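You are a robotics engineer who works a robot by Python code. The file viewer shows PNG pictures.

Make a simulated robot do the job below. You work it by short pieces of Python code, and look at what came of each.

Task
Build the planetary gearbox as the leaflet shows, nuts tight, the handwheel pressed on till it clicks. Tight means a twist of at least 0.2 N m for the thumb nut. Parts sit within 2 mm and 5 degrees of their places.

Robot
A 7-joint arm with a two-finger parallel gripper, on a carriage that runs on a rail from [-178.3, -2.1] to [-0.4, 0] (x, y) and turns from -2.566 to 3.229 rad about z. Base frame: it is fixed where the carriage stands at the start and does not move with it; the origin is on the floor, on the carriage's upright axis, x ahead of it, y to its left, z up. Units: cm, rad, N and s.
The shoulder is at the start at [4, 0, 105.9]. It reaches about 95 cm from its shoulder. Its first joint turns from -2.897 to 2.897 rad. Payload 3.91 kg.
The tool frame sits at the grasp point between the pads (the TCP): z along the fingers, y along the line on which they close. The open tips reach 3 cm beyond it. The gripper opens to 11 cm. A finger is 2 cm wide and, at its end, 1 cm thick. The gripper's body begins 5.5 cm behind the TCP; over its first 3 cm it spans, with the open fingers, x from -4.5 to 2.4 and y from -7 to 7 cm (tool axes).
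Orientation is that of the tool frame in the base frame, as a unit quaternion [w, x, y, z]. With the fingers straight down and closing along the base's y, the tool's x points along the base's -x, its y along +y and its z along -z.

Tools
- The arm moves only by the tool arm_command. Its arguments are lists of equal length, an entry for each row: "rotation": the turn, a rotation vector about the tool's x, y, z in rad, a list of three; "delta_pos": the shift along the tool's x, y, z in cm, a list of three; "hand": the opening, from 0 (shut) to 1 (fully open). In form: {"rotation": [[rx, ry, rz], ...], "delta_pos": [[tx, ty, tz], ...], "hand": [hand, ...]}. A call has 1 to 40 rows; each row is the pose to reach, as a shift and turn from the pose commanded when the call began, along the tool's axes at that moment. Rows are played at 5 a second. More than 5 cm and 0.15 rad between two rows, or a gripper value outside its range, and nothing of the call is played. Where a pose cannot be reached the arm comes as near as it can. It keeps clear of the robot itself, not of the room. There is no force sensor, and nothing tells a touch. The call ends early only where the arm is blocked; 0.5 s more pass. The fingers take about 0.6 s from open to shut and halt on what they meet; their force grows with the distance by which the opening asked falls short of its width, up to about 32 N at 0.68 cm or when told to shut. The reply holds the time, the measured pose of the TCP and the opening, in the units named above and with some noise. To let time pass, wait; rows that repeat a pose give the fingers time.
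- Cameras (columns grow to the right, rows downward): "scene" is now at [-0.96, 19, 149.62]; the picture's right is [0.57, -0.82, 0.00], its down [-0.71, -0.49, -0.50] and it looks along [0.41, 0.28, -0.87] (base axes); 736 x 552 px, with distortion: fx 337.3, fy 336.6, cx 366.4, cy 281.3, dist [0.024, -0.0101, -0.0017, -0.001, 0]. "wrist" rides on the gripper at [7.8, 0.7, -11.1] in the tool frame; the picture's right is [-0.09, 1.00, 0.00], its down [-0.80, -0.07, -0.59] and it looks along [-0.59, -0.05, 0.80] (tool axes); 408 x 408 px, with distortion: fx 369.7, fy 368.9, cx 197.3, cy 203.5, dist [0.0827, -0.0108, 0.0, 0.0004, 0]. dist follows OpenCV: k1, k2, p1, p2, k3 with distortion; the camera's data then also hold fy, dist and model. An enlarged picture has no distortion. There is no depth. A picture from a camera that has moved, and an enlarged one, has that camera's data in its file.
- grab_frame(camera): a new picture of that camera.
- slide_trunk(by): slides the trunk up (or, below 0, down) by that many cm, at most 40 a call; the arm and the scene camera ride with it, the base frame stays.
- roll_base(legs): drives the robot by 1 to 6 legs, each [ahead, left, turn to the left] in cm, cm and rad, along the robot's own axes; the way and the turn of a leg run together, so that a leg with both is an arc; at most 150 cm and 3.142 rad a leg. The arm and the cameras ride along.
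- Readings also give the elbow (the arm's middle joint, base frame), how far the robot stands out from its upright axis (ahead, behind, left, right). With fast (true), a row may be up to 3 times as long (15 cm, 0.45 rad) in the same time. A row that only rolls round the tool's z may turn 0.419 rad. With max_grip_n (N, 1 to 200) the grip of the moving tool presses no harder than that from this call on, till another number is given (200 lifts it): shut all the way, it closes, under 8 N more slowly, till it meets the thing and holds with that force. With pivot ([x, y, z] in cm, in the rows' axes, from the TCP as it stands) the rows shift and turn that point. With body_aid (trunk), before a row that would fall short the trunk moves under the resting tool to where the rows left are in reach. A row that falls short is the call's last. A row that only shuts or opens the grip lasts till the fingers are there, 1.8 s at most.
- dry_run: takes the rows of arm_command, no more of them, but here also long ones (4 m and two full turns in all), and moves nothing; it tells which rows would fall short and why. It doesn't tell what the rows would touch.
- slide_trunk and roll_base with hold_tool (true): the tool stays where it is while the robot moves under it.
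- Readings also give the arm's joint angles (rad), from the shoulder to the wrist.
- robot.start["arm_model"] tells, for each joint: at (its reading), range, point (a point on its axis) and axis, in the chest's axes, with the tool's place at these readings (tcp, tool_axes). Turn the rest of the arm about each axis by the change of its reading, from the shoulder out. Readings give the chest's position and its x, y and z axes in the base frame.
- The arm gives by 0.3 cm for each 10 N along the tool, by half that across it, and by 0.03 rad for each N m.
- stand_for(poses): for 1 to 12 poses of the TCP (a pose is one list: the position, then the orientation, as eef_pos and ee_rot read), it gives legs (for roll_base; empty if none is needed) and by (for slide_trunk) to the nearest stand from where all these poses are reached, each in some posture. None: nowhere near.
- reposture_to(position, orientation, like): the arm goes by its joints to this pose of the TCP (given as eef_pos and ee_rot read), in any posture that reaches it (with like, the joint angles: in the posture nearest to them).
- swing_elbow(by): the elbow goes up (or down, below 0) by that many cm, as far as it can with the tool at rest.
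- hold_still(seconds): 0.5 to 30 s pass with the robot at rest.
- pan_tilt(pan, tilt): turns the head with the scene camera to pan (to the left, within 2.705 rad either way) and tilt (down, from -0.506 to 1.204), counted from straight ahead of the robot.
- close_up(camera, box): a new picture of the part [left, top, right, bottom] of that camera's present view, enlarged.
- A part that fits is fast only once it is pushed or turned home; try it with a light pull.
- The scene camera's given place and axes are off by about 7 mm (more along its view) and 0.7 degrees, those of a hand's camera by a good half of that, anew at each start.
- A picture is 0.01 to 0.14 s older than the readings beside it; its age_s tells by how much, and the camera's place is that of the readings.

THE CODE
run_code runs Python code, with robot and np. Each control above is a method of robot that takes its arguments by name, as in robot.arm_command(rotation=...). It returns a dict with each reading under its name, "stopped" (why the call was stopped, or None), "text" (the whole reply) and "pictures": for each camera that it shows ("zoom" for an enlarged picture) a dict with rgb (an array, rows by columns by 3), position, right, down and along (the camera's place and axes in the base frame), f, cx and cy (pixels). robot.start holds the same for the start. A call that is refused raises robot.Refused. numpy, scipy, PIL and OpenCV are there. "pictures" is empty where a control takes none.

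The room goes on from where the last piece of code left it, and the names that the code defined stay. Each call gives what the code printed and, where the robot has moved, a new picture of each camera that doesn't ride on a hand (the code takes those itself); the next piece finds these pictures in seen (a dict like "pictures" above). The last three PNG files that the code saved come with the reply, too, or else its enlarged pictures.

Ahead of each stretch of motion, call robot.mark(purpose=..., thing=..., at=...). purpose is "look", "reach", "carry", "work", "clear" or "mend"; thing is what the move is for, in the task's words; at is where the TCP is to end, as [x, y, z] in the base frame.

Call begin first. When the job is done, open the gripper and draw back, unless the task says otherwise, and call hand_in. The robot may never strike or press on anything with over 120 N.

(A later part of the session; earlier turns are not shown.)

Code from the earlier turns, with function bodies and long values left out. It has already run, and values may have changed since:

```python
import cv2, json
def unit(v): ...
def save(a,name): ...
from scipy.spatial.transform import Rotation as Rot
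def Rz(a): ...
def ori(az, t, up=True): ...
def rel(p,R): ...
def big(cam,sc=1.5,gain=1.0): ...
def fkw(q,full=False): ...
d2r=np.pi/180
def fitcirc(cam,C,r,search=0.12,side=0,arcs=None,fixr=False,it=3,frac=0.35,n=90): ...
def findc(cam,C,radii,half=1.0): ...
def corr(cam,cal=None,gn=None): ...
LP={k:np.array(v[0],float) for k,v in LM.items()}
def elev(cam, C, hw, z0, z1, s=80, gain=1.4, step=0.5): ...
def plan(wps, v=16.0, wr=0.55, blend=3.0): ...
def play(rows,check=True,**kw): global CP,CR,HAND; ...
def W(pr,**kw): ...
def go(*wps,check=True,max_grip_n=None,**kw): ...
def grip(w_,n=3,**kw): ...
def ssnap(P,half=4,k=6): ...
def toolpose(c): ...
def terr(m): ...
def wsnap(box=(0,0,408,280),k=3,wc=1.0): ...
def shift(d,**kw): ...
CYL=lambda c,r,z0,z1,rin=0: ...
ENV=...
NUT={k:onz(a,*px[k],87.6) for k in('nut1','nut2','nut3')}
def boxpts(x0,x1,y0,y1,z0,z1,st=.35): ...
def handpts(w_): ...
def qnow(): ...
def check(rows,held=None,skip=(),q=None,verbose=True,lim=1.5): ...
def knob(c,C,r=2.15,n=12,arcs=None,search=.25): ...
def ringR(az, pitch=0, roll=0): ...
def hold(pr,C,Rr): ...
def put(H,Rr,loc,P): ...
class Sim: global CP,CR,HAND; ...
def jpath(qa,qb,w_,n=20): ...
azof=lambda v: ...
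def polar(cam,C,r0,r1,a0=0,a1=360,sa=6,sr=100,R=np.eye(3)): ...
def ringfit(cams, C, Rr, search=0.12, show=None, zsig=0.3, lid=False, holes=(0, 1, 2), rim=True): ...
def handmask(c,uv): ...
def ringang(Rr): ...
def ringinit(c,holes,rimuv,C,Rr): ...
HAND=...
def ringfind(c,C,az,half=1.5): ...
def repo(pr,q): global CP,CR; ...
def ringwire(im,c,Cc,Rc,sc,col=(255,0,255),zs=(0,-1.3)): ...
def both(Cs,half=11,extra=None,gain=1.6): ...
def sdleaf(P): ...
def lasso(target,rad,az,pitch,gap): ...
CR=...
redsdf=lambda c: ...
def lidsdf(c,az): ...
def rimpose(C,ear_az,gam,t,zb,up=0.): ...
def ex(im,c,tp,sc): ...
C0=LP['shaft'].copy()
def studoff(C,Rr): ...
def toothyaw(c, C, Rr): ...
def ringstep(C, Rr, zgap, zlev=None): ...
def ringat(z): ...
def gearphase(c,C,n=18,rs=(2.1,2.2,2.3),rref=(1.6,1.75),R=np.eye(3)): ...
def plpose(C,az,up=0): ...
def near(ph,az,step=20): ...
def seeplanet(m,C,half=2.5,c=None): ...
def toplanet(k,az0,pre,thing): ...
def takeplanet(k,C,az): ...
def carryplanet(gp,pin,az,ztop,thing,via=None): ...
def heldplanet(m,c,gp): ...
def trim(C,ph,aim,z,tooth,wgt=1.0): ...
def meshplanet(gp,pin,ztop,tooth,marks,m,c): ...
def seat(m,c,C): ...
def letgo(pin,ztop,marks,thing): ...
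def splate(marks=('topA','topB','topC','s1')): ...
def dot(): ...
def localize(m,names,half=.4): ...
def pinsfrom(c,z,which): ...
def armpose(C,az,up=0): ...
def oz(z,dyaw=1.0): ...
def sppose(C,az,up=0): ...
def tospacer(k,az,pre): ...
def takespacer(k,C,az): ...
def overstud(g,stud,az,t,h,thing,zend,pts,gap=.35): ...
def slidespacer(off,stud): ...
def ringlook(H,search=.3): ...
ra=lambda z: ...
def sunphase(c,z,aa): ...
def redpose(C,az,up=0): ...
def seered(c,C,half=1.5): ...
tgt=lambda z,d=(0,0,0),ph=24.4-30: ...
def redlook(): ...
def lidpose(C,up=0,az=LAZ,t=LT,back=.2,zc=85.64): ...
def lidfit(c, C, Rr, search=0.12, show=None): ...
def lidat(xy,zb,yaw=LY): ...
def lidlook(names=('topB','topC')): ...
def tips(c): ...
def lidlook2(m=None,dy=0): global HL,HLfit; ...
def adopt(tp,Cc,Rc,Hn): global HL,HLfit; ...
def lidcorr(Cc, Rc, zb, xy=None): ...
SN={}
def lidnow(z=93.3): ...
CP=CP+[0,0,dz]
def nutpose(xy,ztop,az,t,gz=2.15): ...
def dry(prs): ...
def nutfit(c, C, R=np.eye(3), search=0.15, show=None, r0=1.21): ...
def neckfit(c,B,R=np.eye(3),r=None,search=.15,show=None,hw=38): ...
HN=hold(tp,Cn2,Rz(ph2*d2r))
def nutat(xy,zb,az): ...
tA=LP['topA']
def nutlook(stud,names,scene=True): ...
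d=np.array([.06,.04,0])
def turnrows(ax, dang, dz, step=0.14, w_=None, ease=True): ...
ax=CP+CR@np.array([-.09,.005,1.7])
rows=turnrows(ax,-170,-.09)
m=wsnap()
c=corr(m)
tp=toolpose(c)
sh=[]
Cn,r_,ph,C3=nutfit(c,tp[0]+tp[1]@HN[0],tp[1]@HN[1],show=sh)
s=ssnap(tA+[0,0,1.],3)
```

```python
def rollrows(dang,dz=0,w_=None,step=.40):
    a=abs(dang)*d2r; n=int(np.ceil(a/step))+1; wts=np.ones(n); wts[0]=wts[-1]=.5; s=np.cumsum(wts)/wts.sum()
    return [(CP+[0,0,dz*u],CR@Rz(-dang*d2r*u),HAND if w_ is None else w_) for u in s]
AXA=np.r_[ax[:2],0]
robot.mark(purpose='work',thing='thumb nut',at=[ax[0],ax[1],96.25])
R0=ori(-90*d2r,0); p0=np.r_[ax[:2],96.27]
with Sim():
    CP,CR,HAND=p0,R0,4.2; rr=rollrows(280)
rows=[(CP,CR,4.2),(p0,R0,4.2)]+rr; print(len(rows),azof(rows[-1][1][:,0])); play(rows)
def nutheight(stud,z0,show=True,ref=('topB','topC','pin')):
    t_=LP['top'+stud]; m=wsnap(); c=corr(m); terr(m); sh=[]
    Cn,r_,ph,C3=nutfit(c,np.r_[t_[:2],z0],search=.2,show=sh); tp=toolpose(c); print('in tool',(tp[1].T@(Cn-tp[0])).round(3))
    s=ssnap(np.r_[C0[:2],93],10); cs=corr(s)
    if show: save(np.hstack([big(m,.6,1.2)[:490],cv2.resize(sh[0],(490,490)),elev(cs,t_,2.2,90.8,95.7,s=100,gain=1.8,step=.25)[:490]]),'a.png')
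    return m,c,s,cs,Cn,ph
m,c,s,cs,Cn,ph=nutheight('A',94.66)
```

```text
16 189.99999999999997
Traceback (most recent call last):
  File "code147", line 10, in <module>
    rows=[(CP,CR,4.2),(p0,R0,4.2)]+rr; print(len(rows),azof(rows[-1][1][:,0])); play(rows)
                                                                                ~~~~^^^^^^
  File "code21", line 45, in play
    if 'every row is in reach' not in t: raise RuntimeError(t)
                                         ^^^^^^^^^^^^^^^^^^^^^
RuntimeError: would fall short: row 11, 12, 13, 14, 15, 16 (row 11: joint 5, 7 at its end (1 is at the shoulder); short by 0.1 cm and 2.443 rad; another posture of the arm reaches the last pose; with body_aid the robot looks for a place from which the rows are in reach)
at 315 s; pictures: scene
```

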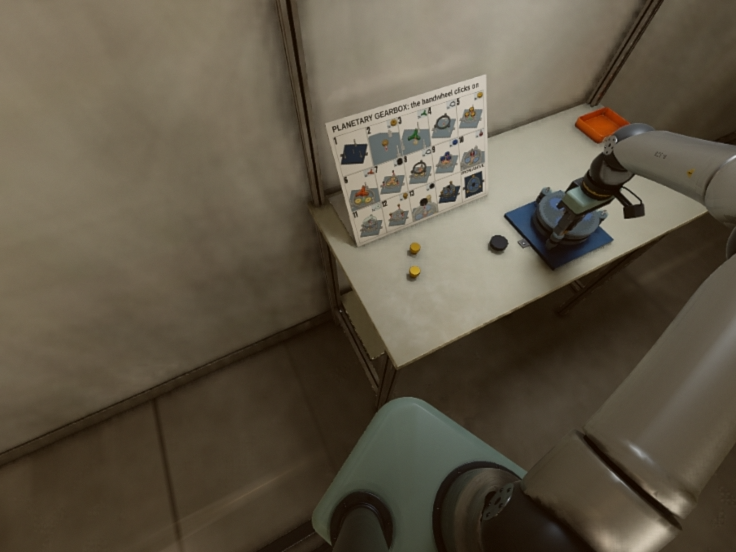

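```python
def args(rows):
    rr=[rel(p,R) for p,R,_ in rows]; prev=np.zeros(3); rot=[]
    for a,b in rr:
        v=np.array(b,float); n=np.linalg.norm(v)
        if n>1e-3: v=min([v*(1+k*2*np.pi/n) for k in(-1,0,1)],key=lambda u:np.linalg.norm(u-prev))
        rot.append(v.tolist()); prev=v
    return dict(delta_pos=[a for a,b in rr],rotation=rot,hand=[float(np.clip(w_/11,0,1)) for _,_,w_ in rows])
print(CP,HAND,np.round(args(rows)['rotation'],3)[-8:].tolist())
play(rows)
def nutheight(stud,z0,show=True):
    t_=LP['top'+stud]; m=wsnap(); c=corr(m); terr(m); sh=[]
    Cn,r_,ph,C3=nutfit(c,np.r_[t_[:2],z0],search=.2,show=sh); tp=toolpose(c); print('in tool',(tp[1].T@(Cn-tp[0])).round(3))
    s=ssnap(np.r_[C0[:2],93],10); cs=corr(s)
    if show: save(np.hstack([big(m,.6,1.2)[:490],cv2.resize(sh[0],(490,490)),elev(cs,t_,2.2,90.8,95.7,s=100,gain=1.8,step=.25)[:490]]),'a.png')
    return m,c,s,cs,Cn,ph
m,c,s,cs,Cn,ph=nutheight('A',94.66)
```

```text
[55.02280704 40.78443668 96.22209806] 0 [[0.004, -0.001, -2.439], [0.004, -0.0, -2.815], [0.005, 0.0, -3.191], [0.005, 0.002, -3.567], [0.006, 0.003, -3.943], [0.006, 0.005, -4.319], [0.007, 0.007, -4.695], [0.007, 0.009, -4.883]]
t 318.5 cmd [55.02 40.87 96.27] err [ 0.05 -0.02  0.09] [0.002 0.    0.002] w 4.18 q [0.44, 1.319, 1.278, 1.246, 1.908, -1.381, -2.07] chest z 113.96  joints allow a turn about the tool's z of: [5.411, -0.873]
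track err at tips [ 0.02  -0.025  0.032] [ 0.0032 -0.0004 -0.001 ]
nut [54.971 40.945 94.66 ] r 1.2224 by size [54.895 40.939 94.787] flute 0.027 15.85 inl 0.86 288
in tool [0.047 0.114 1.642]
at 319 s; pictures: scene, a.png
```

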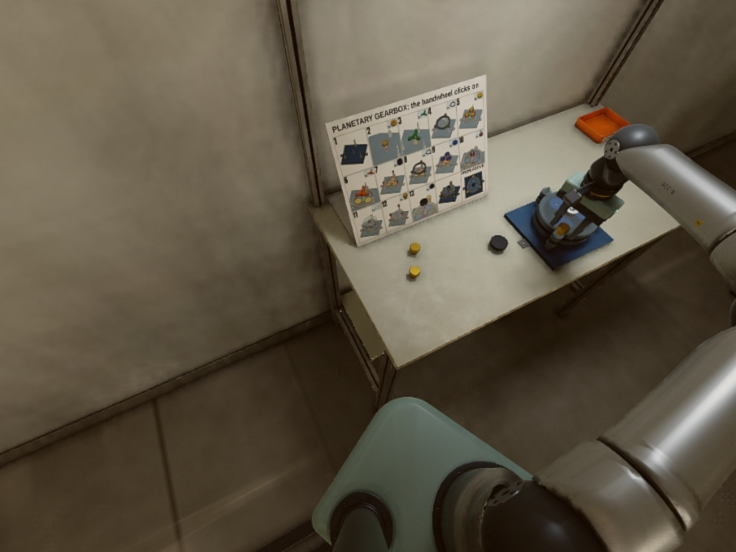

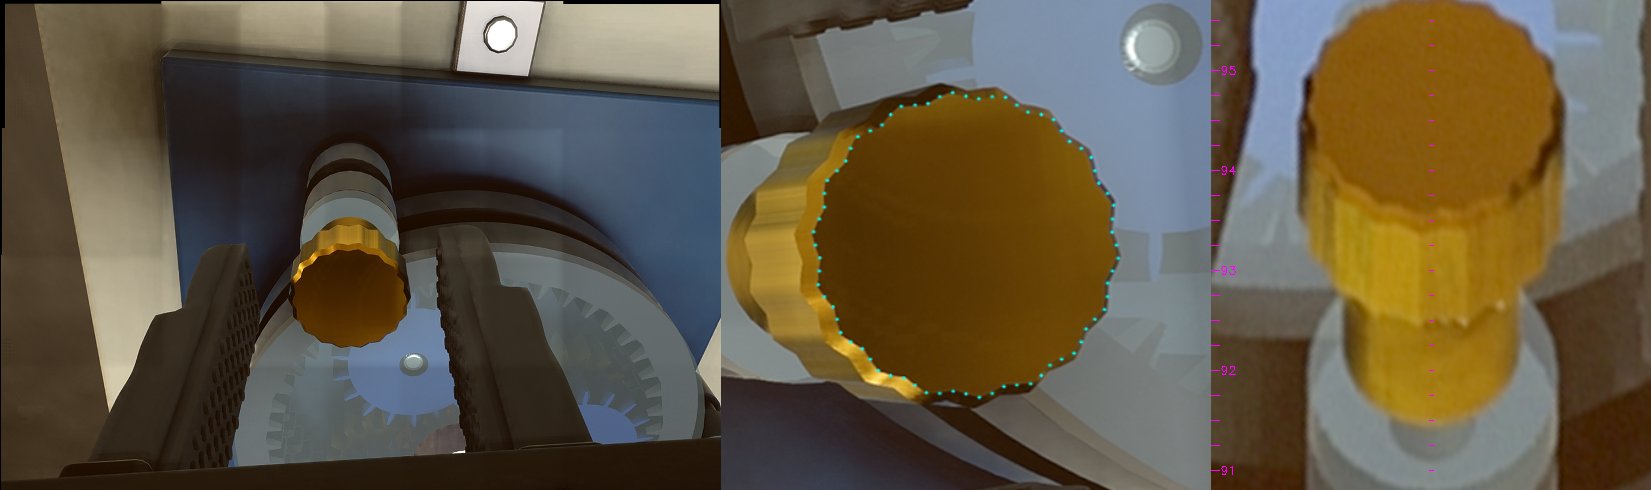

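```python
def sheight(stud,z0,s=None,refs=None):
    t_=LP['top'+stud]
    if s is None: s=ssnap(np.r_[C0[:2],93],10)
    cs=localize(s,refs or [k for k in ('topA','topB','topC') if k[-1] not in DONE+stud]+['oA','oB','oC'])
    Cn,r_,ph,C3=nutfit(cs,np.r_[t_[:2],z0],search=.15); o=cs['position']; h=unit((t_-o)*[1,1,0]); z=o[2]+(Cn[2]-o[2])*((t_-o)@h)/((Cn-o)@h)
    print('nut top z',round(z,3),'side',round(np.cross(h,Cn-t_)[2],3)); return z,ph
DONE=''
z1,ph1=sheight('A',94.66,s)
p0=np.array([55.0,40.92,96.25]); robot.mark(purpose='work',thing='thumb nut',at=p0.tolist())
play([(p0,CR,4.2),(p0,CR,0),(p0,CR,0)],False,max_grip_n=20)
rows=rollrows(-285,-.1)
try: play(rows)
except robot.Refused as e: print('refused',e); play(rollrows(-285,0))
m=wsnap(); c=corr(m); terr(m); tp=toolpose(c); sh=[]
Cn,r_,ph,C3=nutfit(c,np.r_[tA[:2],94.56],show=sh); print('in tool',(tp[1].T@(Cn-tp[0])).round(3),'expected phase',(15.85-285)%20)
s=ssnap(tA+[0,0,1.],3); save(np.hstack([big(m,.6,1.2)[:490],cv2.resize(sh[0],(490,490)),elev(corr(s),tA,2.2,90.8,95.7,s=100,gain=1.8,step=.25)[:490]]),'a.png')
```

```text
localized on ['topC'] [ 0.006  0.002  0.008  0.    -0.    -0.   ] res 0.0
nut [55.042 40.938 94.66 ] r 1.2113 by size [54.97  40.91  94.729] flute 0.022 15.75 inl 0.73 287
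nut top z 94.705 side -0.005
t 319.9 cmd [55.   40.92 96.25] err [ 0.07 -0.03  0.05] [0.002 0.    0.002] w 2.56 q [0.438, 1.321, 1.276, 1.246, 1.908, -1.379, -2.068] chest z 113.96  joints allow a turn about the tool's z of: [5.411, -0.873]
t 323.1 cmd [55.   40.92 96.15] err [-0.04 -0.06  0.11] [ 0.004  0.001 -0.002] w 2.56 q [0.192, 1.005, 0.606, 1.248, 2.56, -1.058, 2.641] chest z 113.67  joints allow a turn about the tool's z of: [0.524, -5.934]
track err at tips [-0.019  0.017  0.   ] [ 0.0018  0.0023 -0.0023]
nut [54.989 40.971 94.56 ] r 1.2213 by size [54.974 40.902 94.676] flute 0.025 10.95 inl 0.81 223
in tool [-0.036 -0.002  1.59 ] expected phase 10.850000000000023
at 323 s; pictures: scene, a.png
```

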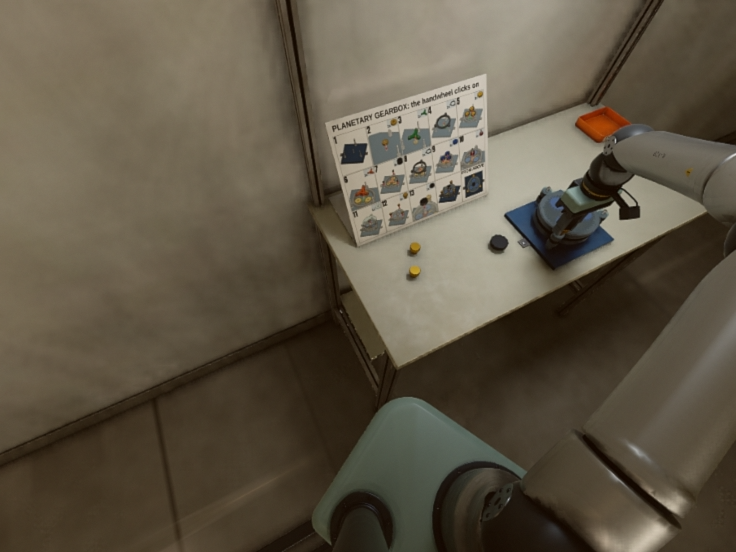

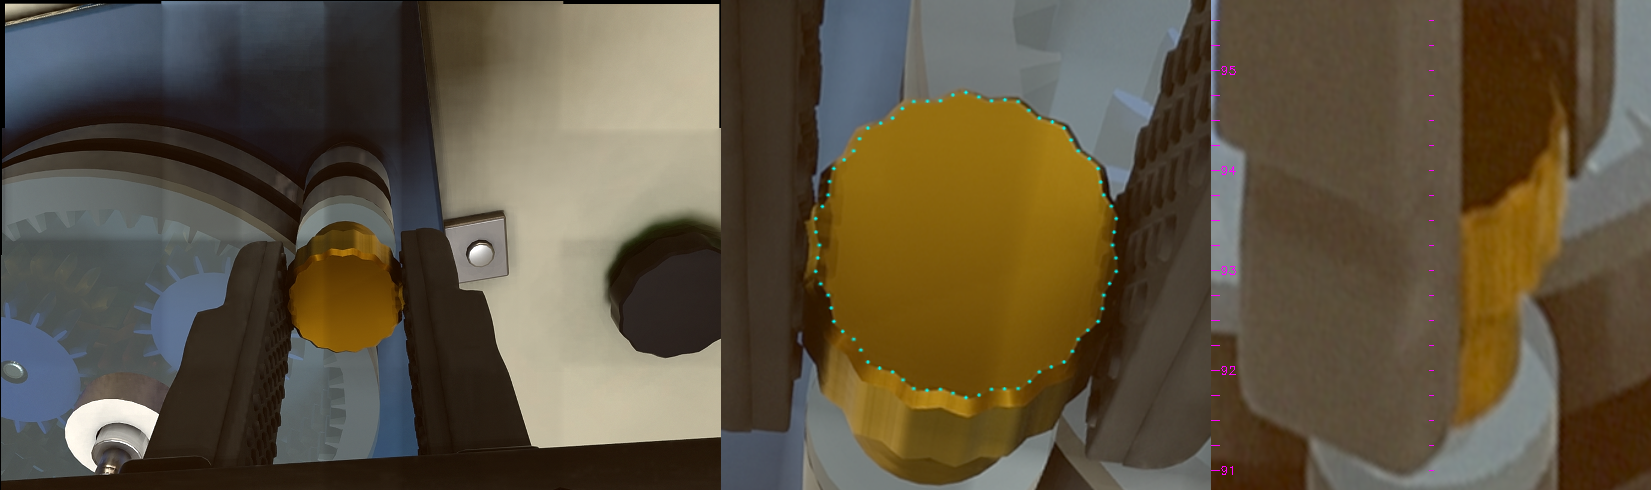

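```python
def back(dang=285,w_=4.2):
    play([(CP,CR,w_)]+rollrows(dang,0,w_))
back()
m,c,s,cs,Cn,ph=nutheight('A',94.6); z2,ph2_=sheight('A',94.6,s)
```

```text
t 326.9 cmd [55.   40.92 96.15] err [-0.04 -0.11  0.18] [-0.002 -0.     0.002] w 4.24 q [0.438, 1.325, 1.29, 1.243, 1.899, -1.395, -2.068] chest z 113.65  joints allow a turn about the tool's z of: [5.411, -0.873]
track err at tips [-0.013 -0.06   0.065] [-0.0006  0.0017  0.0004]
nut [54.979 40.914 94.6  ] r 1.2157 by size [54.944 40.912 94.659] flute 0.026 11.07 inl 0.91 288
in tool [0.001 0.054 1.615]
localized on ['topC'] [ 0.005  0.001  0.007  0.    -0.    -0.   ] res 0.0
nut [55.001 40.919 94.6  ] r 1.2105 by size [54.975 40.909 94.625] flute 0.024 11.14 inl 0.71 288
nut top z 94.604 side -0.009
at 327 s; pictures: scene, a.png
```

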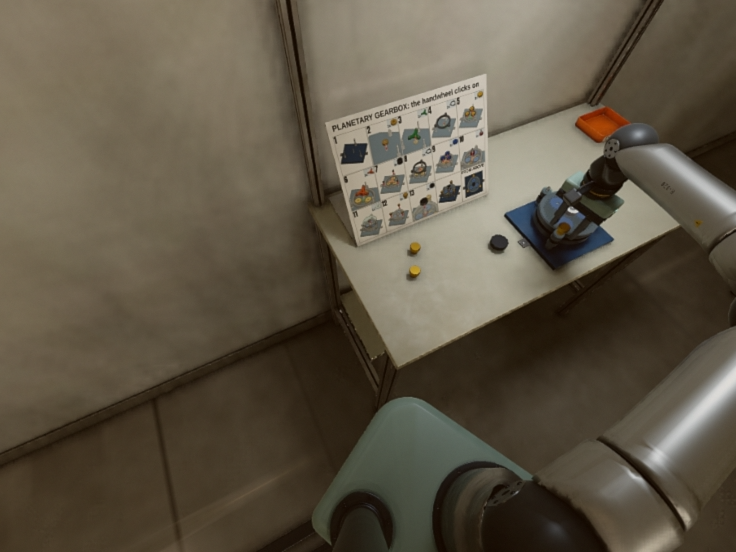

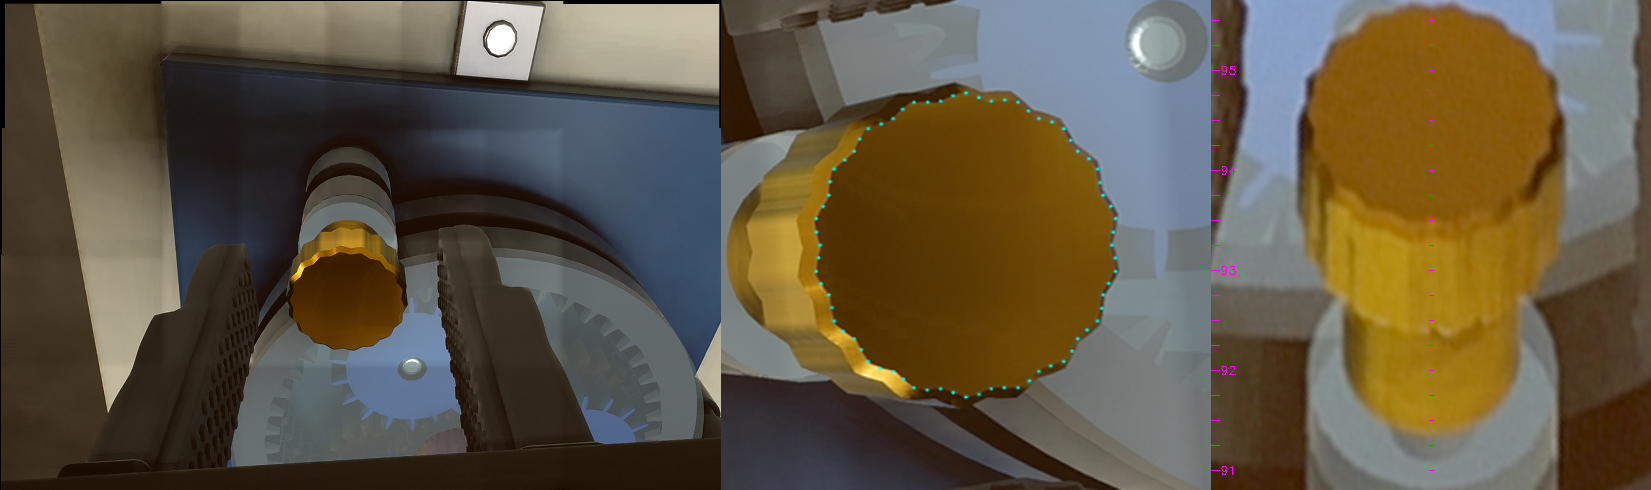

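```python
def stroke(dang=285,step=.40,n=20):
    play([(CP,CR,0)]*2,False,max_grip_n=n); play(rollrows(-dang,-dang/360*.125,step=step))
def wphase(stud,z):
    m=wsnap((100,100,300,280),3); c=corr(m); e=terr(m); Cn,r_,ph,C3=nutfit(c,np.r_[LP['top'+stud][:2],z],search=.2); return ph
stroke(); print('phase',wphase('A',94.5),'expected',(11.07-285)%20)
back()
m,c,s,cs,Cn,ph=nutheight('A',94.5); z3,_=sheight('A',94.5,s)
```

```text
t 328.1 cmd [55.   40.92 96.15] err [-0.03 -0.06  0.16] [-0.002  0.002  0.002] w 2.5 q [0.436, 1.326, 1.29, 1.241, 1.899, -1.396, -2.068] chest z 113.65  joints allow a turn about the tool's z of: [5.411, -0.873]
t 331.3 cmd [55.   40.92 96.05] err [ 0.1  -0.1   0.05] [ 0.006 -0.003 -0.003] w 2.5 q [0.204, 1.012, 0.628, 1.251, 2.534, -1.059, 2.66] chest z 113.82  joints allow a turn about the tool's z of: [0.524, -5.934]
track err at tips [ 0.048 -0.     0.02 ] [ 0.005  -0.0014 -0.0045]
nut [55.036 40.859 94.5  ] r 1.2093 by size [55.037 40.863 94.493] flute 0.025 6.36 inl 0.8 212
phase 6.3626495200925115 expected 6.069999999999993
t 334.9 cmd [55.   40.92 96.05] err [-0.03  0.04  0.14] [0.002 0.002 0.004] w 4.24 q [0.44, 1.326, 1.286, 1.248, 1.902, -1.388, -2.072] chest z 113.87  joints allow a turn about the tool's z of: [5.411, -0.873]
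track err at tips [-0.016  0.042  0.071] [0.0023 0.0019 0.0053]
nut [55.028 40.981 94.5  ] r 1.2153 by size [54.995 40.979 94.555] flute 0.026 6.38 inl 0.89 288
in tool [-0.045  0.014  1.622]
localized on ['topC', 'oA'] [-0.08  -0.097  0.007 -0.     0.    -0.001] res 5.0
nut [54.931 40.785 94.5  ] r 1.2114 by size [54.857 40.756 94.572] flute 0.024 6.42 inl 0.73 288
nut top z 94.402 side -0.108
at 335 s; pictures: scene, a.png
```

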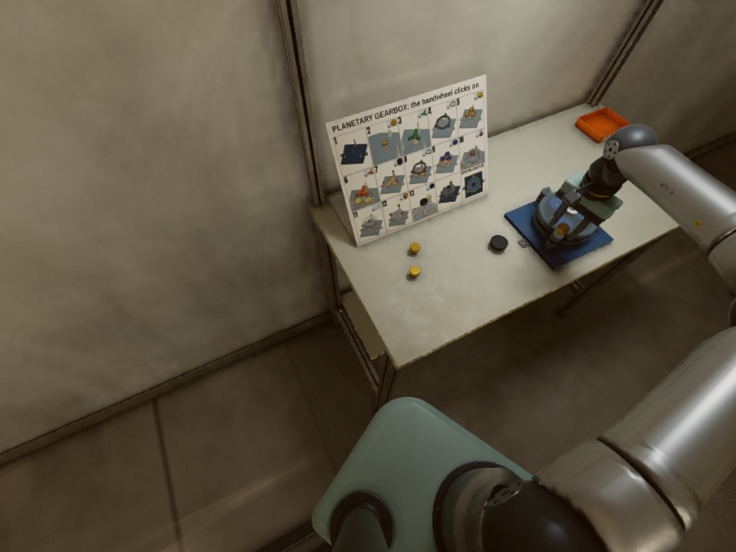

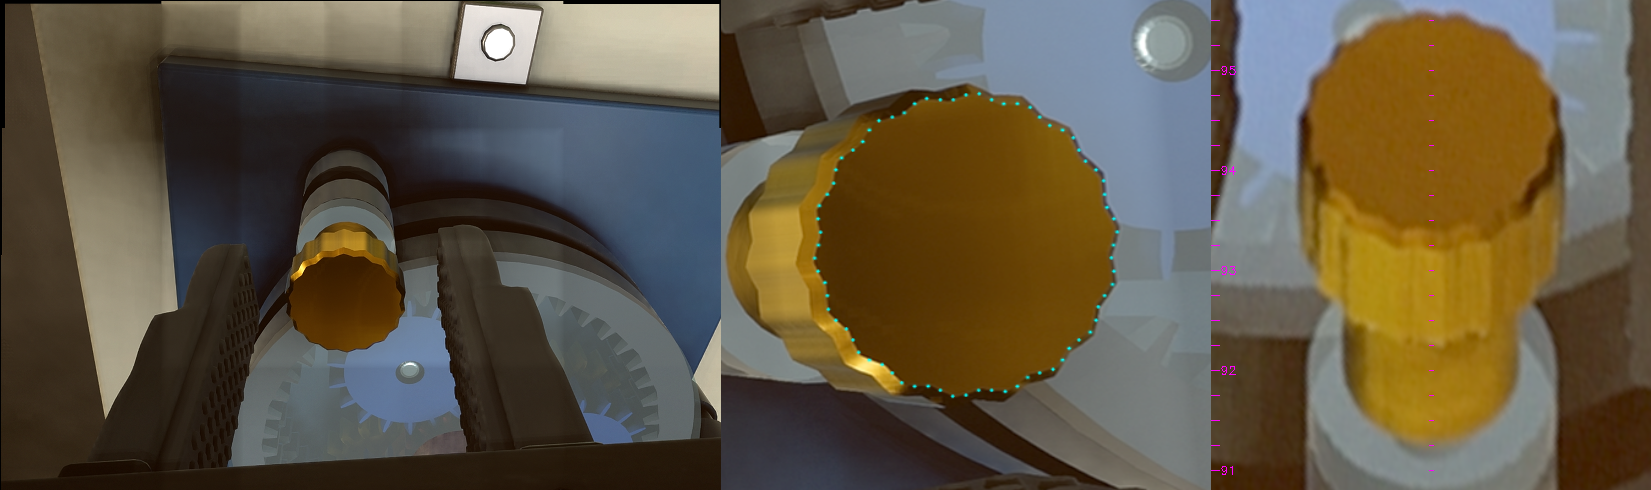

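```python
z3,_=sheight('A',94.5,s,['topC'])
s2=ssnap(tA,2.5); cs2=corr(s2)
im=elev(cs2,tA,1.8,89.8,93.3,s=240,gain=1.8,step=.1); 
o=cs2['position']; sl=(o[2]-92)/np.hypot(*(o-tA)[:2]); print('slope',sl)
save(im,'a.png')
```

```text
localized on ['topC'] [ 0.008  0.     0.009  0.    -0.    -0.   ] res 0.0
nut [55.018 40.924 94.5  ] r 1.2116 by size [54.93  40.89  94.585] flute 0.024 6.42 inl 0.73 288
nut top z 94.52 side -0.009
slope 0.9363185332993215
at 335 s; pictures: a.png
```

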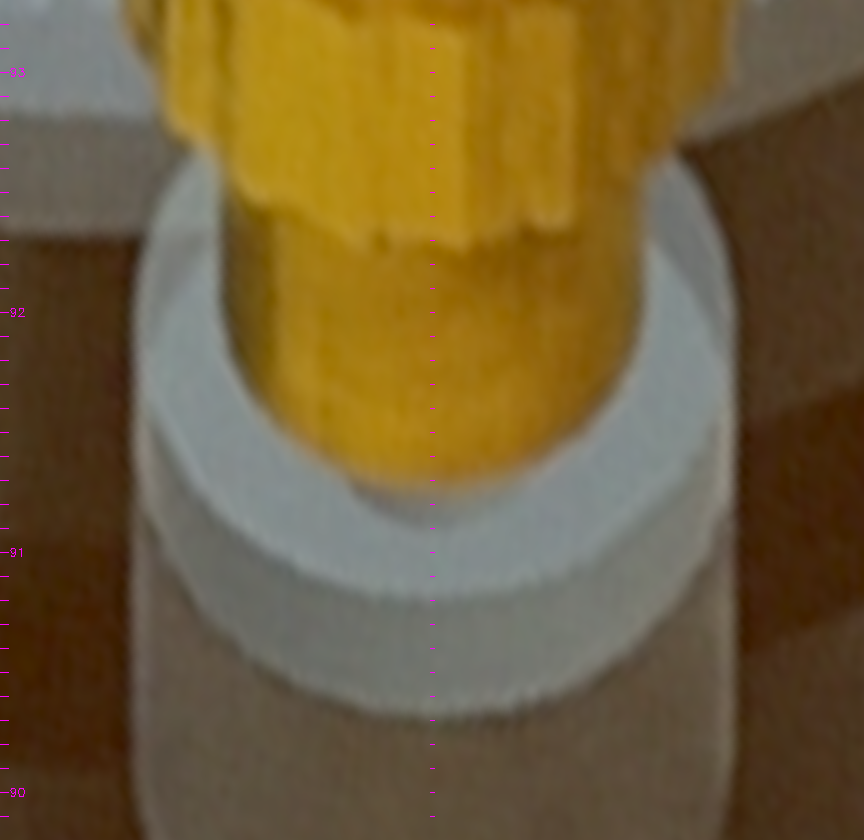

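```python
dot()
def strokeS(d1,d2,n=20,slow=.16):
    global CP,CR
    play([(CP,CR,0)]*2,False,max_grip_n=n)
    angs=[]; a=0; k=0
    while a<(d1+d2)*d2r-1e-6:
        st=.2 if k==0 else (.4 if a<d1*d2r-.3 else slow); a=min(a+st,(d1+d2)*d2r); angs.append(a); k+=1
    return play([(CP+[0,0,-a/(2*np.pi)*.125],CR@Rz(a),0) for a in angs])
strokeS(200,85); print('phase',wphase('A',94.42),'expected',(6.38-285)%20)
```

```text
t 336.3 cmd [55.   40.92 96.05] err [-0.04  0.04  0.14] [-0.     0.004 -0.002] w 2.54 q [0.44, 1.326, 1.285, 1.246, 1.904, -1.388, -2.065] chest z 113.87  joints allow a turn about the tool's z of: [5.411, -0.873]
t 340.5 cmd [55.   40.92 95.95] err [ 0.02 -0.16  0.23] [-0.002 -0.004 -0.   ] w 2.54 q [0.209, 1.019, 0.642, 1.251, 2.517, -1.068, 2.669] chest z 113.88  joints allow a turn about the tool's z of: [0.524, -5.934]
track err at tips [ 0.035 -0.052  0.13 ] [-0.0012 -0.0015 -0.0022]
nut [55.038 40.94  94.42 ] r 1.2126 by size [55.035 40.924 94.447] flute 0.024 0.54 inl 0.75 222
phase 0.536294582324293 expected 1.3799999999999955
at 340 s; pictures: scene, a.png
```

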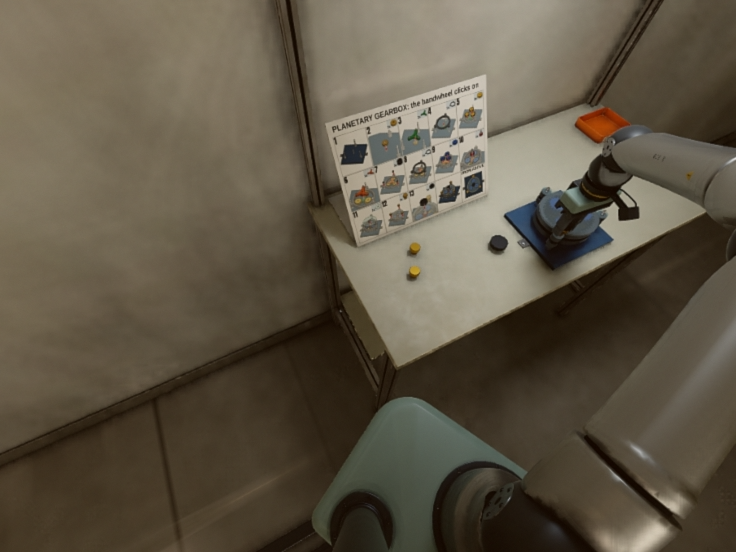

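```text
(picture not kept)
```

```python
back(125)
z4,ph4=sheight('A',94.42,None,['topC']); pw=wphase('A',94.42)
s2=ssnap(tA,2.5); cs2=corr(s2); save(elev(cs2,tA,1.8,89.8,93.3,s=240,gain=1.8,step=.1),'a.png')
```

```text
t 342.7 cmd [55.   40.92 95.95] err [ 0.05 -0.11  0.18] [-0.002 -0.001  0.002] w 4.23 q [0.36, 1.166, 0.997, 1.246, 2.175, -1.218, 0.637] chest z 113.88  joints allow a turn about the tool's z of: [2.618, -3.665]
localized on ['topC'] [ 0.002 -0.002  0.001 -0.    -0.    -0.   ] res 0.0
nut [54.981 40.916 94.42 ] r 1.2117 by size [54.89  40.881 94.508] flute 0.025 0.69 inl 0.65 288
nut top z 94.407 side -0.003
track err at tips [-0.027 -0.01   0.082] [-0.0004 -0.0015  0.0017]
nut [54.981 40.944 94.42 ] r 1.2141 by size [55.004 40.954 94.462] flute 0.025 0.54 inl 0.7 288
at 343 s; pictures: scene, a.png
```

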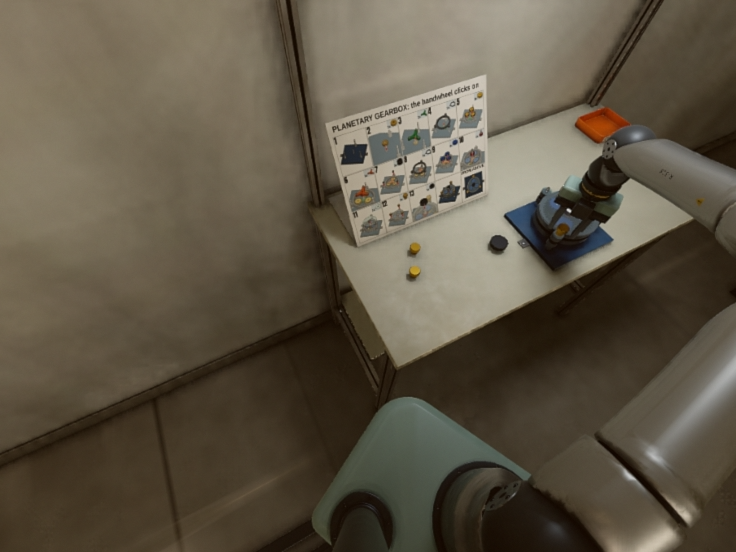

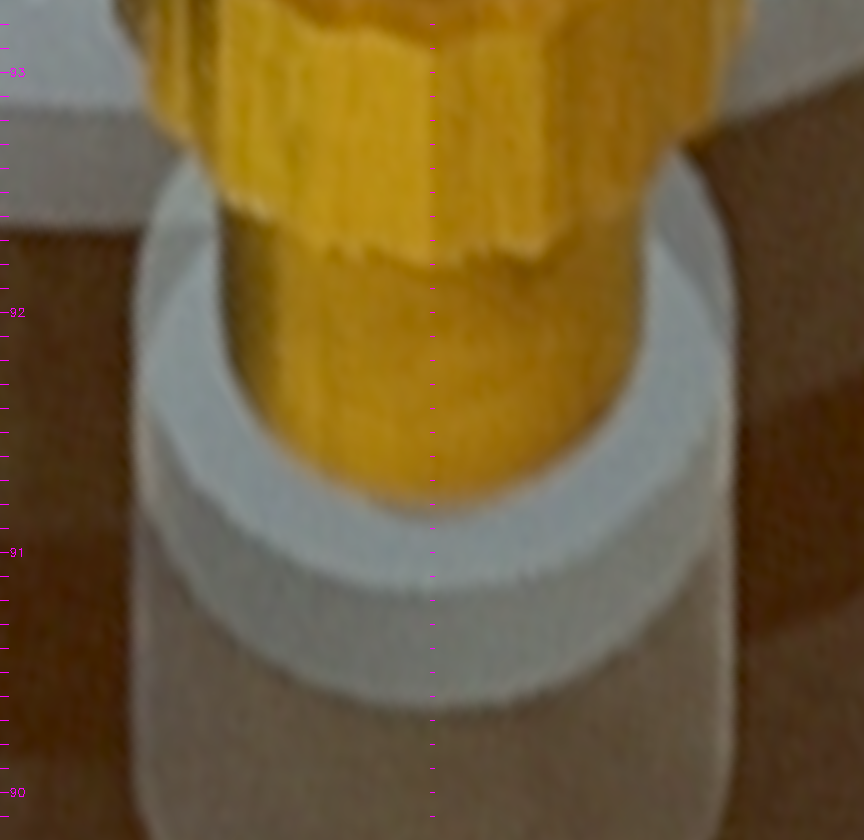

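```python
dot()
def twist(stud,names,z=94.4):
    m=wsnap(); c=localize(m,names); tp=toolpose(c); er=Rot.from_matrix(tp[1]@CR.T).as_rotvec(); Cn,r_,ph,C3=nutfit(c,np.r_[LP['top'+stud][:2],z],search=.2)
    az=azof(tp[1][:,0]); print('tool az',round(az,2),'lag',er.round(4),'phase',round(ph,2),'phase in hand',round((ph-az)%20,2)); return ph,az,er[2]
play([(CP,CR,0)]*2,False,max_grip_n=20); T=[twist('A',['oA'])]
for i in range(4):
    play([(CP+[0,0,-.003*k],CR@Rz(k*25/4*d2r),0) for k in (1,2,3,4)]); T.append(twist('A',['oA']))
    slip=((T[-1][0]-T[-1][1])-(T[-2][0]-T[-2][1])+3)%20-3; print('slip',round(slip,2))
    if slip>1 or T[-1][2]>.009: break
```

```text
t 343.9 cmd [55.   40.92 95.95] err [-0.03 -0.11  0.16] [0. 0. 0.] w 2.52 q [0.36, 1.166, 0.997, 1.246, 2.175, -1.216, 0.637] chest z 113.88  joints allow a turn about the tool's z of: [2.618, -3.665]
localized on ['oA'] [ 0.024  0.001 -0.005  0.    -0.     0.   ] res 0.0
nut [54.979 40.924 94.4  ] r 1.2142 by size [55.003 40.934 94.443] flute 0.024 0.47 inl 0.76 214
tool az 30.09 lag [ 0.0003 -0.0014  0.0015] phase 0.47 phase in hand 10.38
t 345.1 cmd [55.   40.92 95.94] err [-0.03 -0.1   0.16] [0.    0.    0.001] w 2.52 q [0.333, 1.134, 0.93, 1.244, 2.241, -1.183, 1.049] chest z 113.88  joints allow a turn about the tool's z of: [2.269, -4.189]
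localized on ['oA'] [ 0.001  0.05   0.008  0.001  0.    -0.   ] res 0.1
nut [54.904 40.93  94.4  ] r 1.1451 by size [54.475 40.943 93.692] flute 0.021 16.17 inl 0.54 237
tool az 4.99 lag [-0.0004 -0.002  -0.0001] phase 16.17 phase in hand 11.18
slip 0.79
t 346.3 cmd [55.   40.92 95.93] err [-0.03 -0.1   0.16] [0.    0.002 0.003] w 2.52 q [0.316, 1.11, 0.881, 1.244, 2.29, -1.162, 1.461] chest z 113.84  joints allow a turn about the tool's z of: [1.745, -4.538]
localized on ['oA'] [ 0.027 -0.004 -0.006 -0.    -0.    -0.   ] res 0.0
nut [54.994 40.925 94.4  ] r 1.221 by size [55.054 40.895 94.512] flute 0.026 10.76 inl 0.85 213
tool az 340.25 lag [-0.0016  0.0015  0.0043] phase 10.76 phase in hand 10.52
slip -0.66
t 347.9 cmd [55.   40.92 95.92] err [-0.03 -0.1   0.16] [-0.001  0.003  0.004] w 2.52 q [0.284, 1.077, 0.806, 1.246, 2.363, -1.129, 1.864] chest z 113.84  joints allow a turn about the tool's z of: [1.396, -5.061]
localized on ['oA'] [-0.016 -0.009 -0.004 -0.     0.     0.   ] res 0.0
nut [54.985 40.907 94.4  ] r 1.2162 by size [55.009 40.877 94.464] flute 0.025 5.6 inl 0.76 213
tool az 315.11 lag [0.0002 0.0017 0.0019] phase 5.6 phase in hand 10.49
slip -0.03
t 349.1 cmd [55.   40.92 95.9 ] err [-0.02 -0.1   0.24] [0.001 0.002 0.014] w 2.51 q [0.251, 1.047, 0.73, 1.246, 2.44, -1.1, 2.255] chest z 113.85  joints allow a turn about the tool's z of: [0.873, -5.411]
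localized on ['oA'] [-0.019  0.045  0.025  0.001  0.     0.   ] res 0.1
nut [54.989 40.905 94.4  ] r 1.213 by size [54.993 40.887 94.431] flute 0.025 14.33 inl 0.77 213
tool az 290.66 lag [0.0012 0.002  0.0115] phase 14.33 phase in hand 3.68
slip 13.19
at 349 s; pictures: scene, a.png
```

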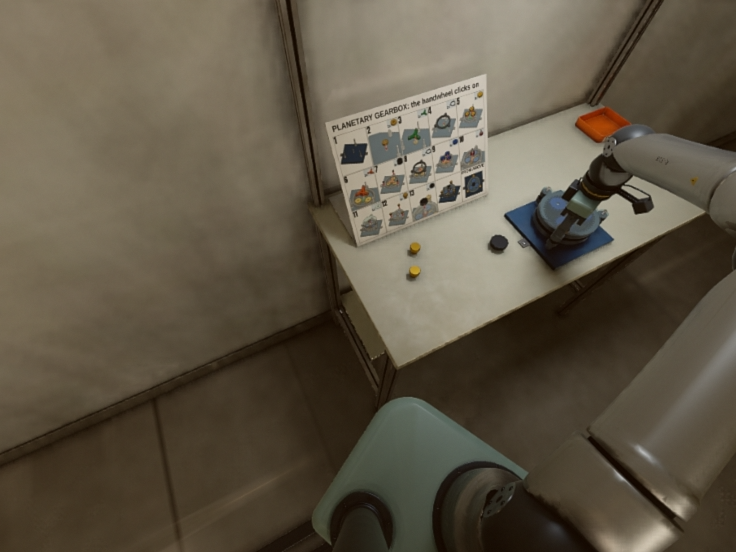

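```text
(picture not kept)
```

```python
dot()
play([(CP,CR,0)]*2+[(CP,CR@Rz(k*18/4*d2r),0) for k in (1,2,3,4)],max_grip_n=200); T.append(twist('A',['oA']))
print('nut turned',(T[-2][0]-T[-1][0]+3)%20-3)
```

```text
t 351.1 cmd [55.   40.92 95.9 ] err [-0.02 -0.13  0.25] [ 0.003 -0.003  0.008] w 2.53 q [0.223, 1.026, 0.668, 1.248, 2.498, -1.075, 2.545] chest z 113.85  joints allow a turn about the tool's z of: [0.524, -5.76]
no landmark seen
nut [54.981 40.91  94.4  ] r 1.2131 by size [54.979 40.891 94.432] flute 0.026 5.47 inl 0.81 216
tool az 272.34 lag [0.0032 0.0007 0.0059] phase 5.47 phase in hand 13.13
nut turned 8.86837145941342
at 351 s; pictures: scene, a.png
```

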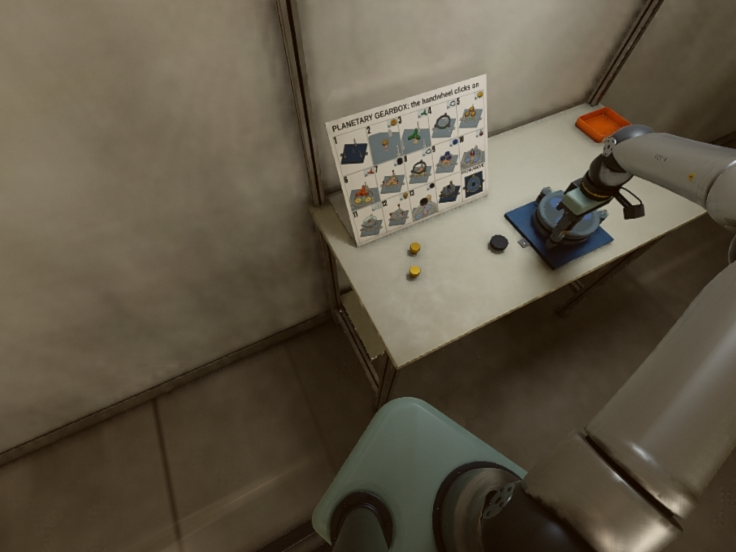

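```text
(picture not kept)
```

```python
dot()
play([(CP,CR@Rz(k*12/3*d2r),0) for k in (1,2,3)]); T.append(twist('A',['oA','oB','pin']))
print('nut turned',(T[-2][0]-T[-1][0]+3)%20-3)
```

```text
t 352.0 cmd [55.   40.92 95.9 ] err [-0.03 -0.08  0.24] [ 0.004 -0.002  0.014] w 2.52 q [0.202, 1.012, 0.627, 1.25, 2.536, -1.061, 2.728] chest z 113.85  joints allow a turn about the tool's z of: [0.349, -5.934]
localized on ['oB'] [-0.016  0.029  0.005  0.     0.     0.   ] res 0.1
nut [54.971 40.917 94.4  ] r 1.2121 by size [54.968 40.904 94.422] flute 0.024 5.06 inl 0.77 213
tool az 260.87 lag [0.0053 0.0002 0.0152] phase 5.06 phase in hand 4.19
nut turned 0.40668882037585075
at 352 s; pictures: scene, a.png
```

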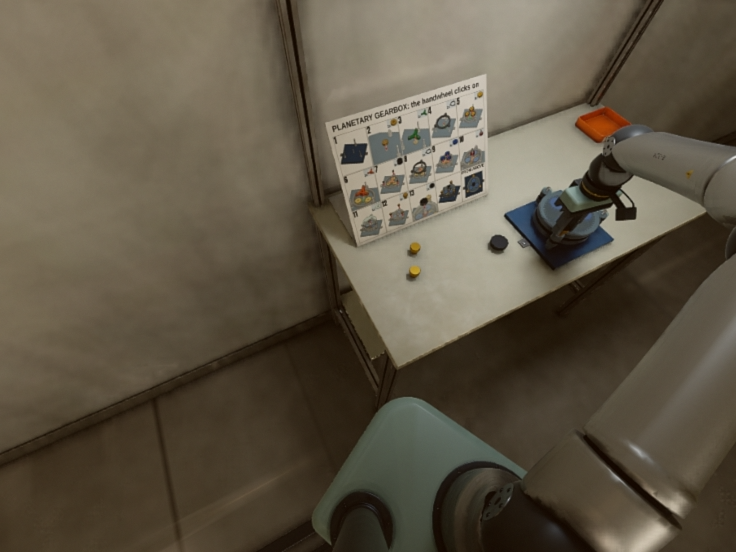

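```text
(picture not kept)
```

```python
dot()
DONE='A'; ENV['nutA']=CYL(LP['topA'],1.32,92,94.42); ENV.pop('nut3')
shd=fkw(qnow(),True)[2][1]; print(shd)
for k in 'BC':
    a0=azof(LP['top'+k]-shd); print(k,a0)
    for t in (20,25,30,35):
        print(t,[round(np.linalg.norm((lambda pr:pr[0]-20.5*pr[1][:,2])(nutpose(LP['top'+k],94.7,a0+a,t))-shd),1) for a in (0,40,50,55,60,65,70,75)])
for k in ('nut1','nut2'):
    cs=corr(SN[k]); F=fitcirc(cs,findc(cs,NUT[k],[1.22],.8),1.22,.12,side=-1); o=cs['position']; NUT[k]=o+(F['C']-o)*(87.4-o[2])/(F['C'][2]-o[2])
    s=ssnap(NUT[k],2); cs=corr(s); Cn,r_,ph,C3=nutfit(cs,NUT[k]); print(k,NUT[k].round(2),Cn.round(2))
```

```text
[  3.49331877   1.94851841 113.85      ]
B 30.716252741653445
20 [np.float64(68.9), np.float64(70.9), np.float64(71.9), np.float64(72.5), np.float64(73.1), np.float64(73.7), np.float64(74.3), np.float64(75.0)]
25 [np.float64(67.0), np.float64(69.5), np.float64(70.8), np.float64(71.5), np.float64(72.3), np.float64(73.1), np.float64(73.9), np.float64(74.7)]
30 [np.float64(65.3), np.float64(68.3), np.float64(69.9), np.float64(70.7), np.float64(71.6), np.float64(72.5), np.float64(73.5), np.float64(74.5)]
35 [np.float64(63.6), np.float64(67.2), np.float64(69.0), np.float64(70.0), np.float64(71.0), np.float64(72.1), np.float64(73.2), np.float64(74.3)]
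C 41.32715049677226
20 [np.float64(70.2), np.float64(72.2), np.float64(73.2), np.float64(73.8), np.float64(74.4), np.float64(75.0), np.float64(75.7), np.float64(76.3)]
25 [np.float64(68.4), np.float64(70.9), np.float64(72.2), np.float64(72.9), np.float64(73.7), np.float64(74.4), np.float64(75.2), np.float64(76.1)]
30 [np.float64(66.6), np.float64(69.7), np.float64(71.2), np.float64(72.1), np.float64(73.0), np.float64(73.9), np.float64(74.9), np.float64(75.8)]
35 [np.float64(65.0), np.float64(68.5), np.float64(70.3), np.float64(71.3), np.float64(72.4), np.float64(73.4), np.float64(74.5), np.float64(75.7)]
nut [23.767 55.362 87.4  ] r 1.223 by size [23.408 54.942 88.141] flute 0.026 13.83 inl 0.79 288
nut1 [23.75 55.36 87.4 ] [23.77 55.36 87.4 ]
nut [20.121 49.235 87.4  ] r 1.2153 by size [19.989 49.089 87.704] flute 0.023 14.22 inl 0.79 288
nut2 [20.12 49.23 87.4 ] [20.12 49.23 87.4 ]
at 352 s; pictures: a.png
```

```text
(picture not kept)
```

```python
ZN=87.4; NH=2.41; NT=30
NUT['nut1']=np.array([23.76,55.36,ZN]); NUT['nut2']=np.array([20.12,49.23,ZN])
for k in ('nut1','nut2'): ENV[k]=CYL(NUT[k].copy(),1.32,85,ZN)
N=NUT['nut2']; AZ0=68
robot.mark(purpose='clear',thing='thumb nut',at=(CP+[0,0,3]).tolist())
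grip(4.4,1)
robot.mark(purpose='reach',thing='thumb nut',at=nutpose(N,ZN,AZ0,NT)[0].tolist())
rows=plan([W((CP+[0,0,3.5],Rz(15*d2r)@CR),v=10,b=2),W(nutpose((42,44),98,-22,8),b=8),W(nutpose((27,47),95.5,40,22),b=6),W(nutpose(N,ZN+6,AZ0,NT),b=2.5),W(nutpose(N,ZN+3,AZ0,NT),v=8)],v=20,wr=.72); Q=check(rows[1:],lim=2); print(Q[-1].round(2))
play(rows)
m=wsnap((0,0,408,330)); c=corr(m); e=terr(m); sh=[]; Cn,r_,ph,C3=nutfit(c,np.r_[findc(c,N,[1.21],.6)[:2],ZN],show=sh)
save(np.hstack([big(m,.6,1.1)[:560],cv2.resize(sh[0],(560,560))]),'a.png')
```

```text
t 352.6 cmd [55.   40.92 95.9 ] err [-0.03 -0.08  0.23] [ 0.003 -0.003  0.003] w 4.42 q [0.202, 1.012, 0.625, 1.25, 2.538, -1.059, 2.737] chest z 113.85  joints allow a turn about the tool's z of: [0.349, -5.934]
24 rows; stretch 64.75 ikerr 0.00 q6 -1.12 -0.6 q5 1.04 2.52 | fingers-nutA 1.04@0, fingers-nut2 1.53@23
[ 0.05  0.89  0.92  2.24  1.04 -0.65  1.81]
t 358.0 cmd [19.72 48.23 91.71] err [-0.1  -0.01  0.2 ] [-0.003  0.005 -0.001] w 4.42 q [0.024, 0.86, 0.897, 2.243, 1.049, -0.621, 1.827] chest z 113.89  joints allow a turn about the tool's z of: [1.92, -6.283]
track err at tips [-0.094 -0.001  0.137] [-0.0012  0.0038 -0.0016]
nut [20.152 49.225 87.4  ] r 1.2124 by size [20.153 49.224 87.434] flute 0.025 14.3 inl 0.97 288
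at 358 s; pictures: scene, a.png
```

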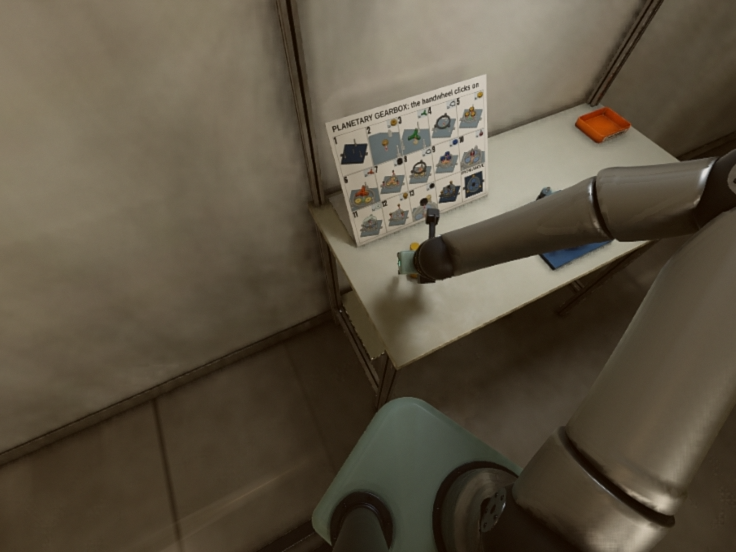

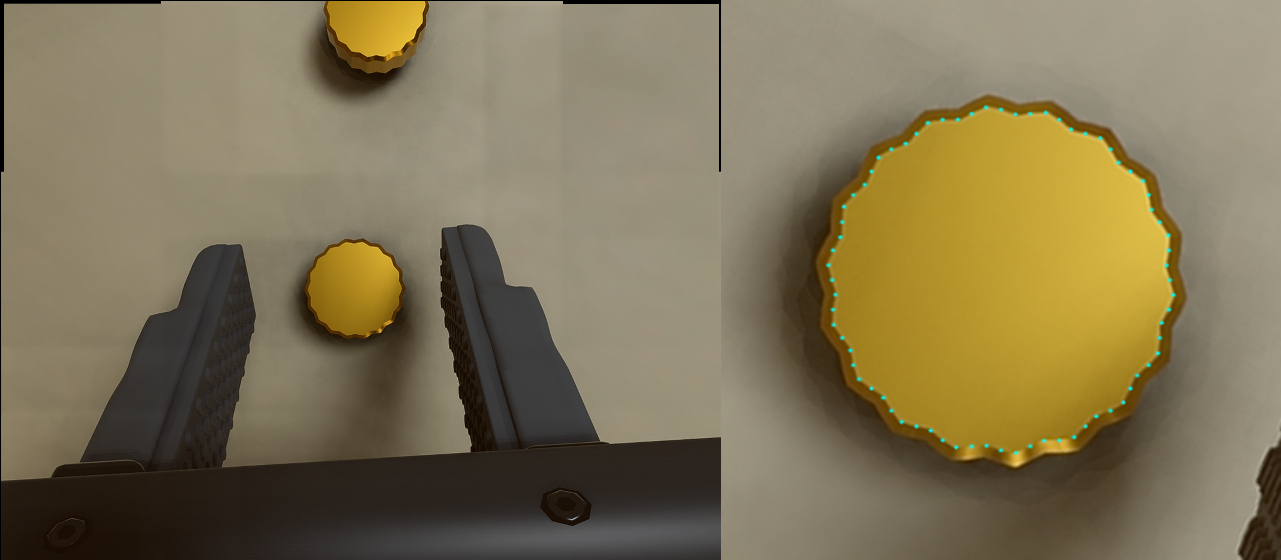

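```python
pr=nutpose(Cn-e*.7,ZN-.08,AZ0,NT); go(W(pr,v=6))
m=wsnap(); c=corr(m); terr(m); Cn1,r1,ph1,_=nutfit(c,Cn); tp=toolpose(c); print('in tool open',(tp[1].T@(Cn1-tp[0])).round(3))
grip(0,3,max_grip_n=200)
sh=[]; m=wsnap(); c=corr(m); terr(m); Cn2,r2,ph2,C32=nutfit(c,Cn,show=sh); tp=toolpose(c); print('in tool',(tp[1].T@(Cn2-tp[0])).round(3))
HN=hold(tp,Cn2,Rz(ph2*d2r))
save(np.hstack([big(m,.6,1.1)[:490],cv2.resize(sh[0],(490,490))]),'a.png')
```

```text
t 359.1 cmd [19.81 48.23 88.63] err [-0.15  0.03  0.15] [-0.003  0.005 -0.001] w 4.42 q [0.01, 0.955, 0.867, 2.229, 0.941, -0.672, 1.88] chest z 113.89  joints allow a turn about the tool's z of: [1.92, -6.283]
track err at tips [-0.087  0.014  0.084] [-0.001   0.0056 -0.0019]
nut [20.13  49.284 87.4  ] r 1.212 by size [20.132 49.283 87.424] flute 0.025 14.26 inl 0.99 288
in tool open [ 0.306 -0.021  1.697]
t 360.4 cmd [19.81 48.23 88.63] err [-0.15  0.03  0.14] [-0.003  0.005 -0.001] w 2.48 q [0.01, 0.955, 0.867, 2.229, 0.941, -0.672, 1.88] chest z 113.88  joints allow a turn about the tool's z of: [1.92, -6.283]
track err at tips [-0.088  0.016  0.077] [-0.0012  0.0057 -0.0018]
nut [20.15  49.274 87.4  ] r 1.2118 by size [20.151 49.274 87.421] flute 0.025 14.27 inl 0.87 207
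in tool [0.306 0.002 1.689]
at 360 s; pictures: scene, a.png
```

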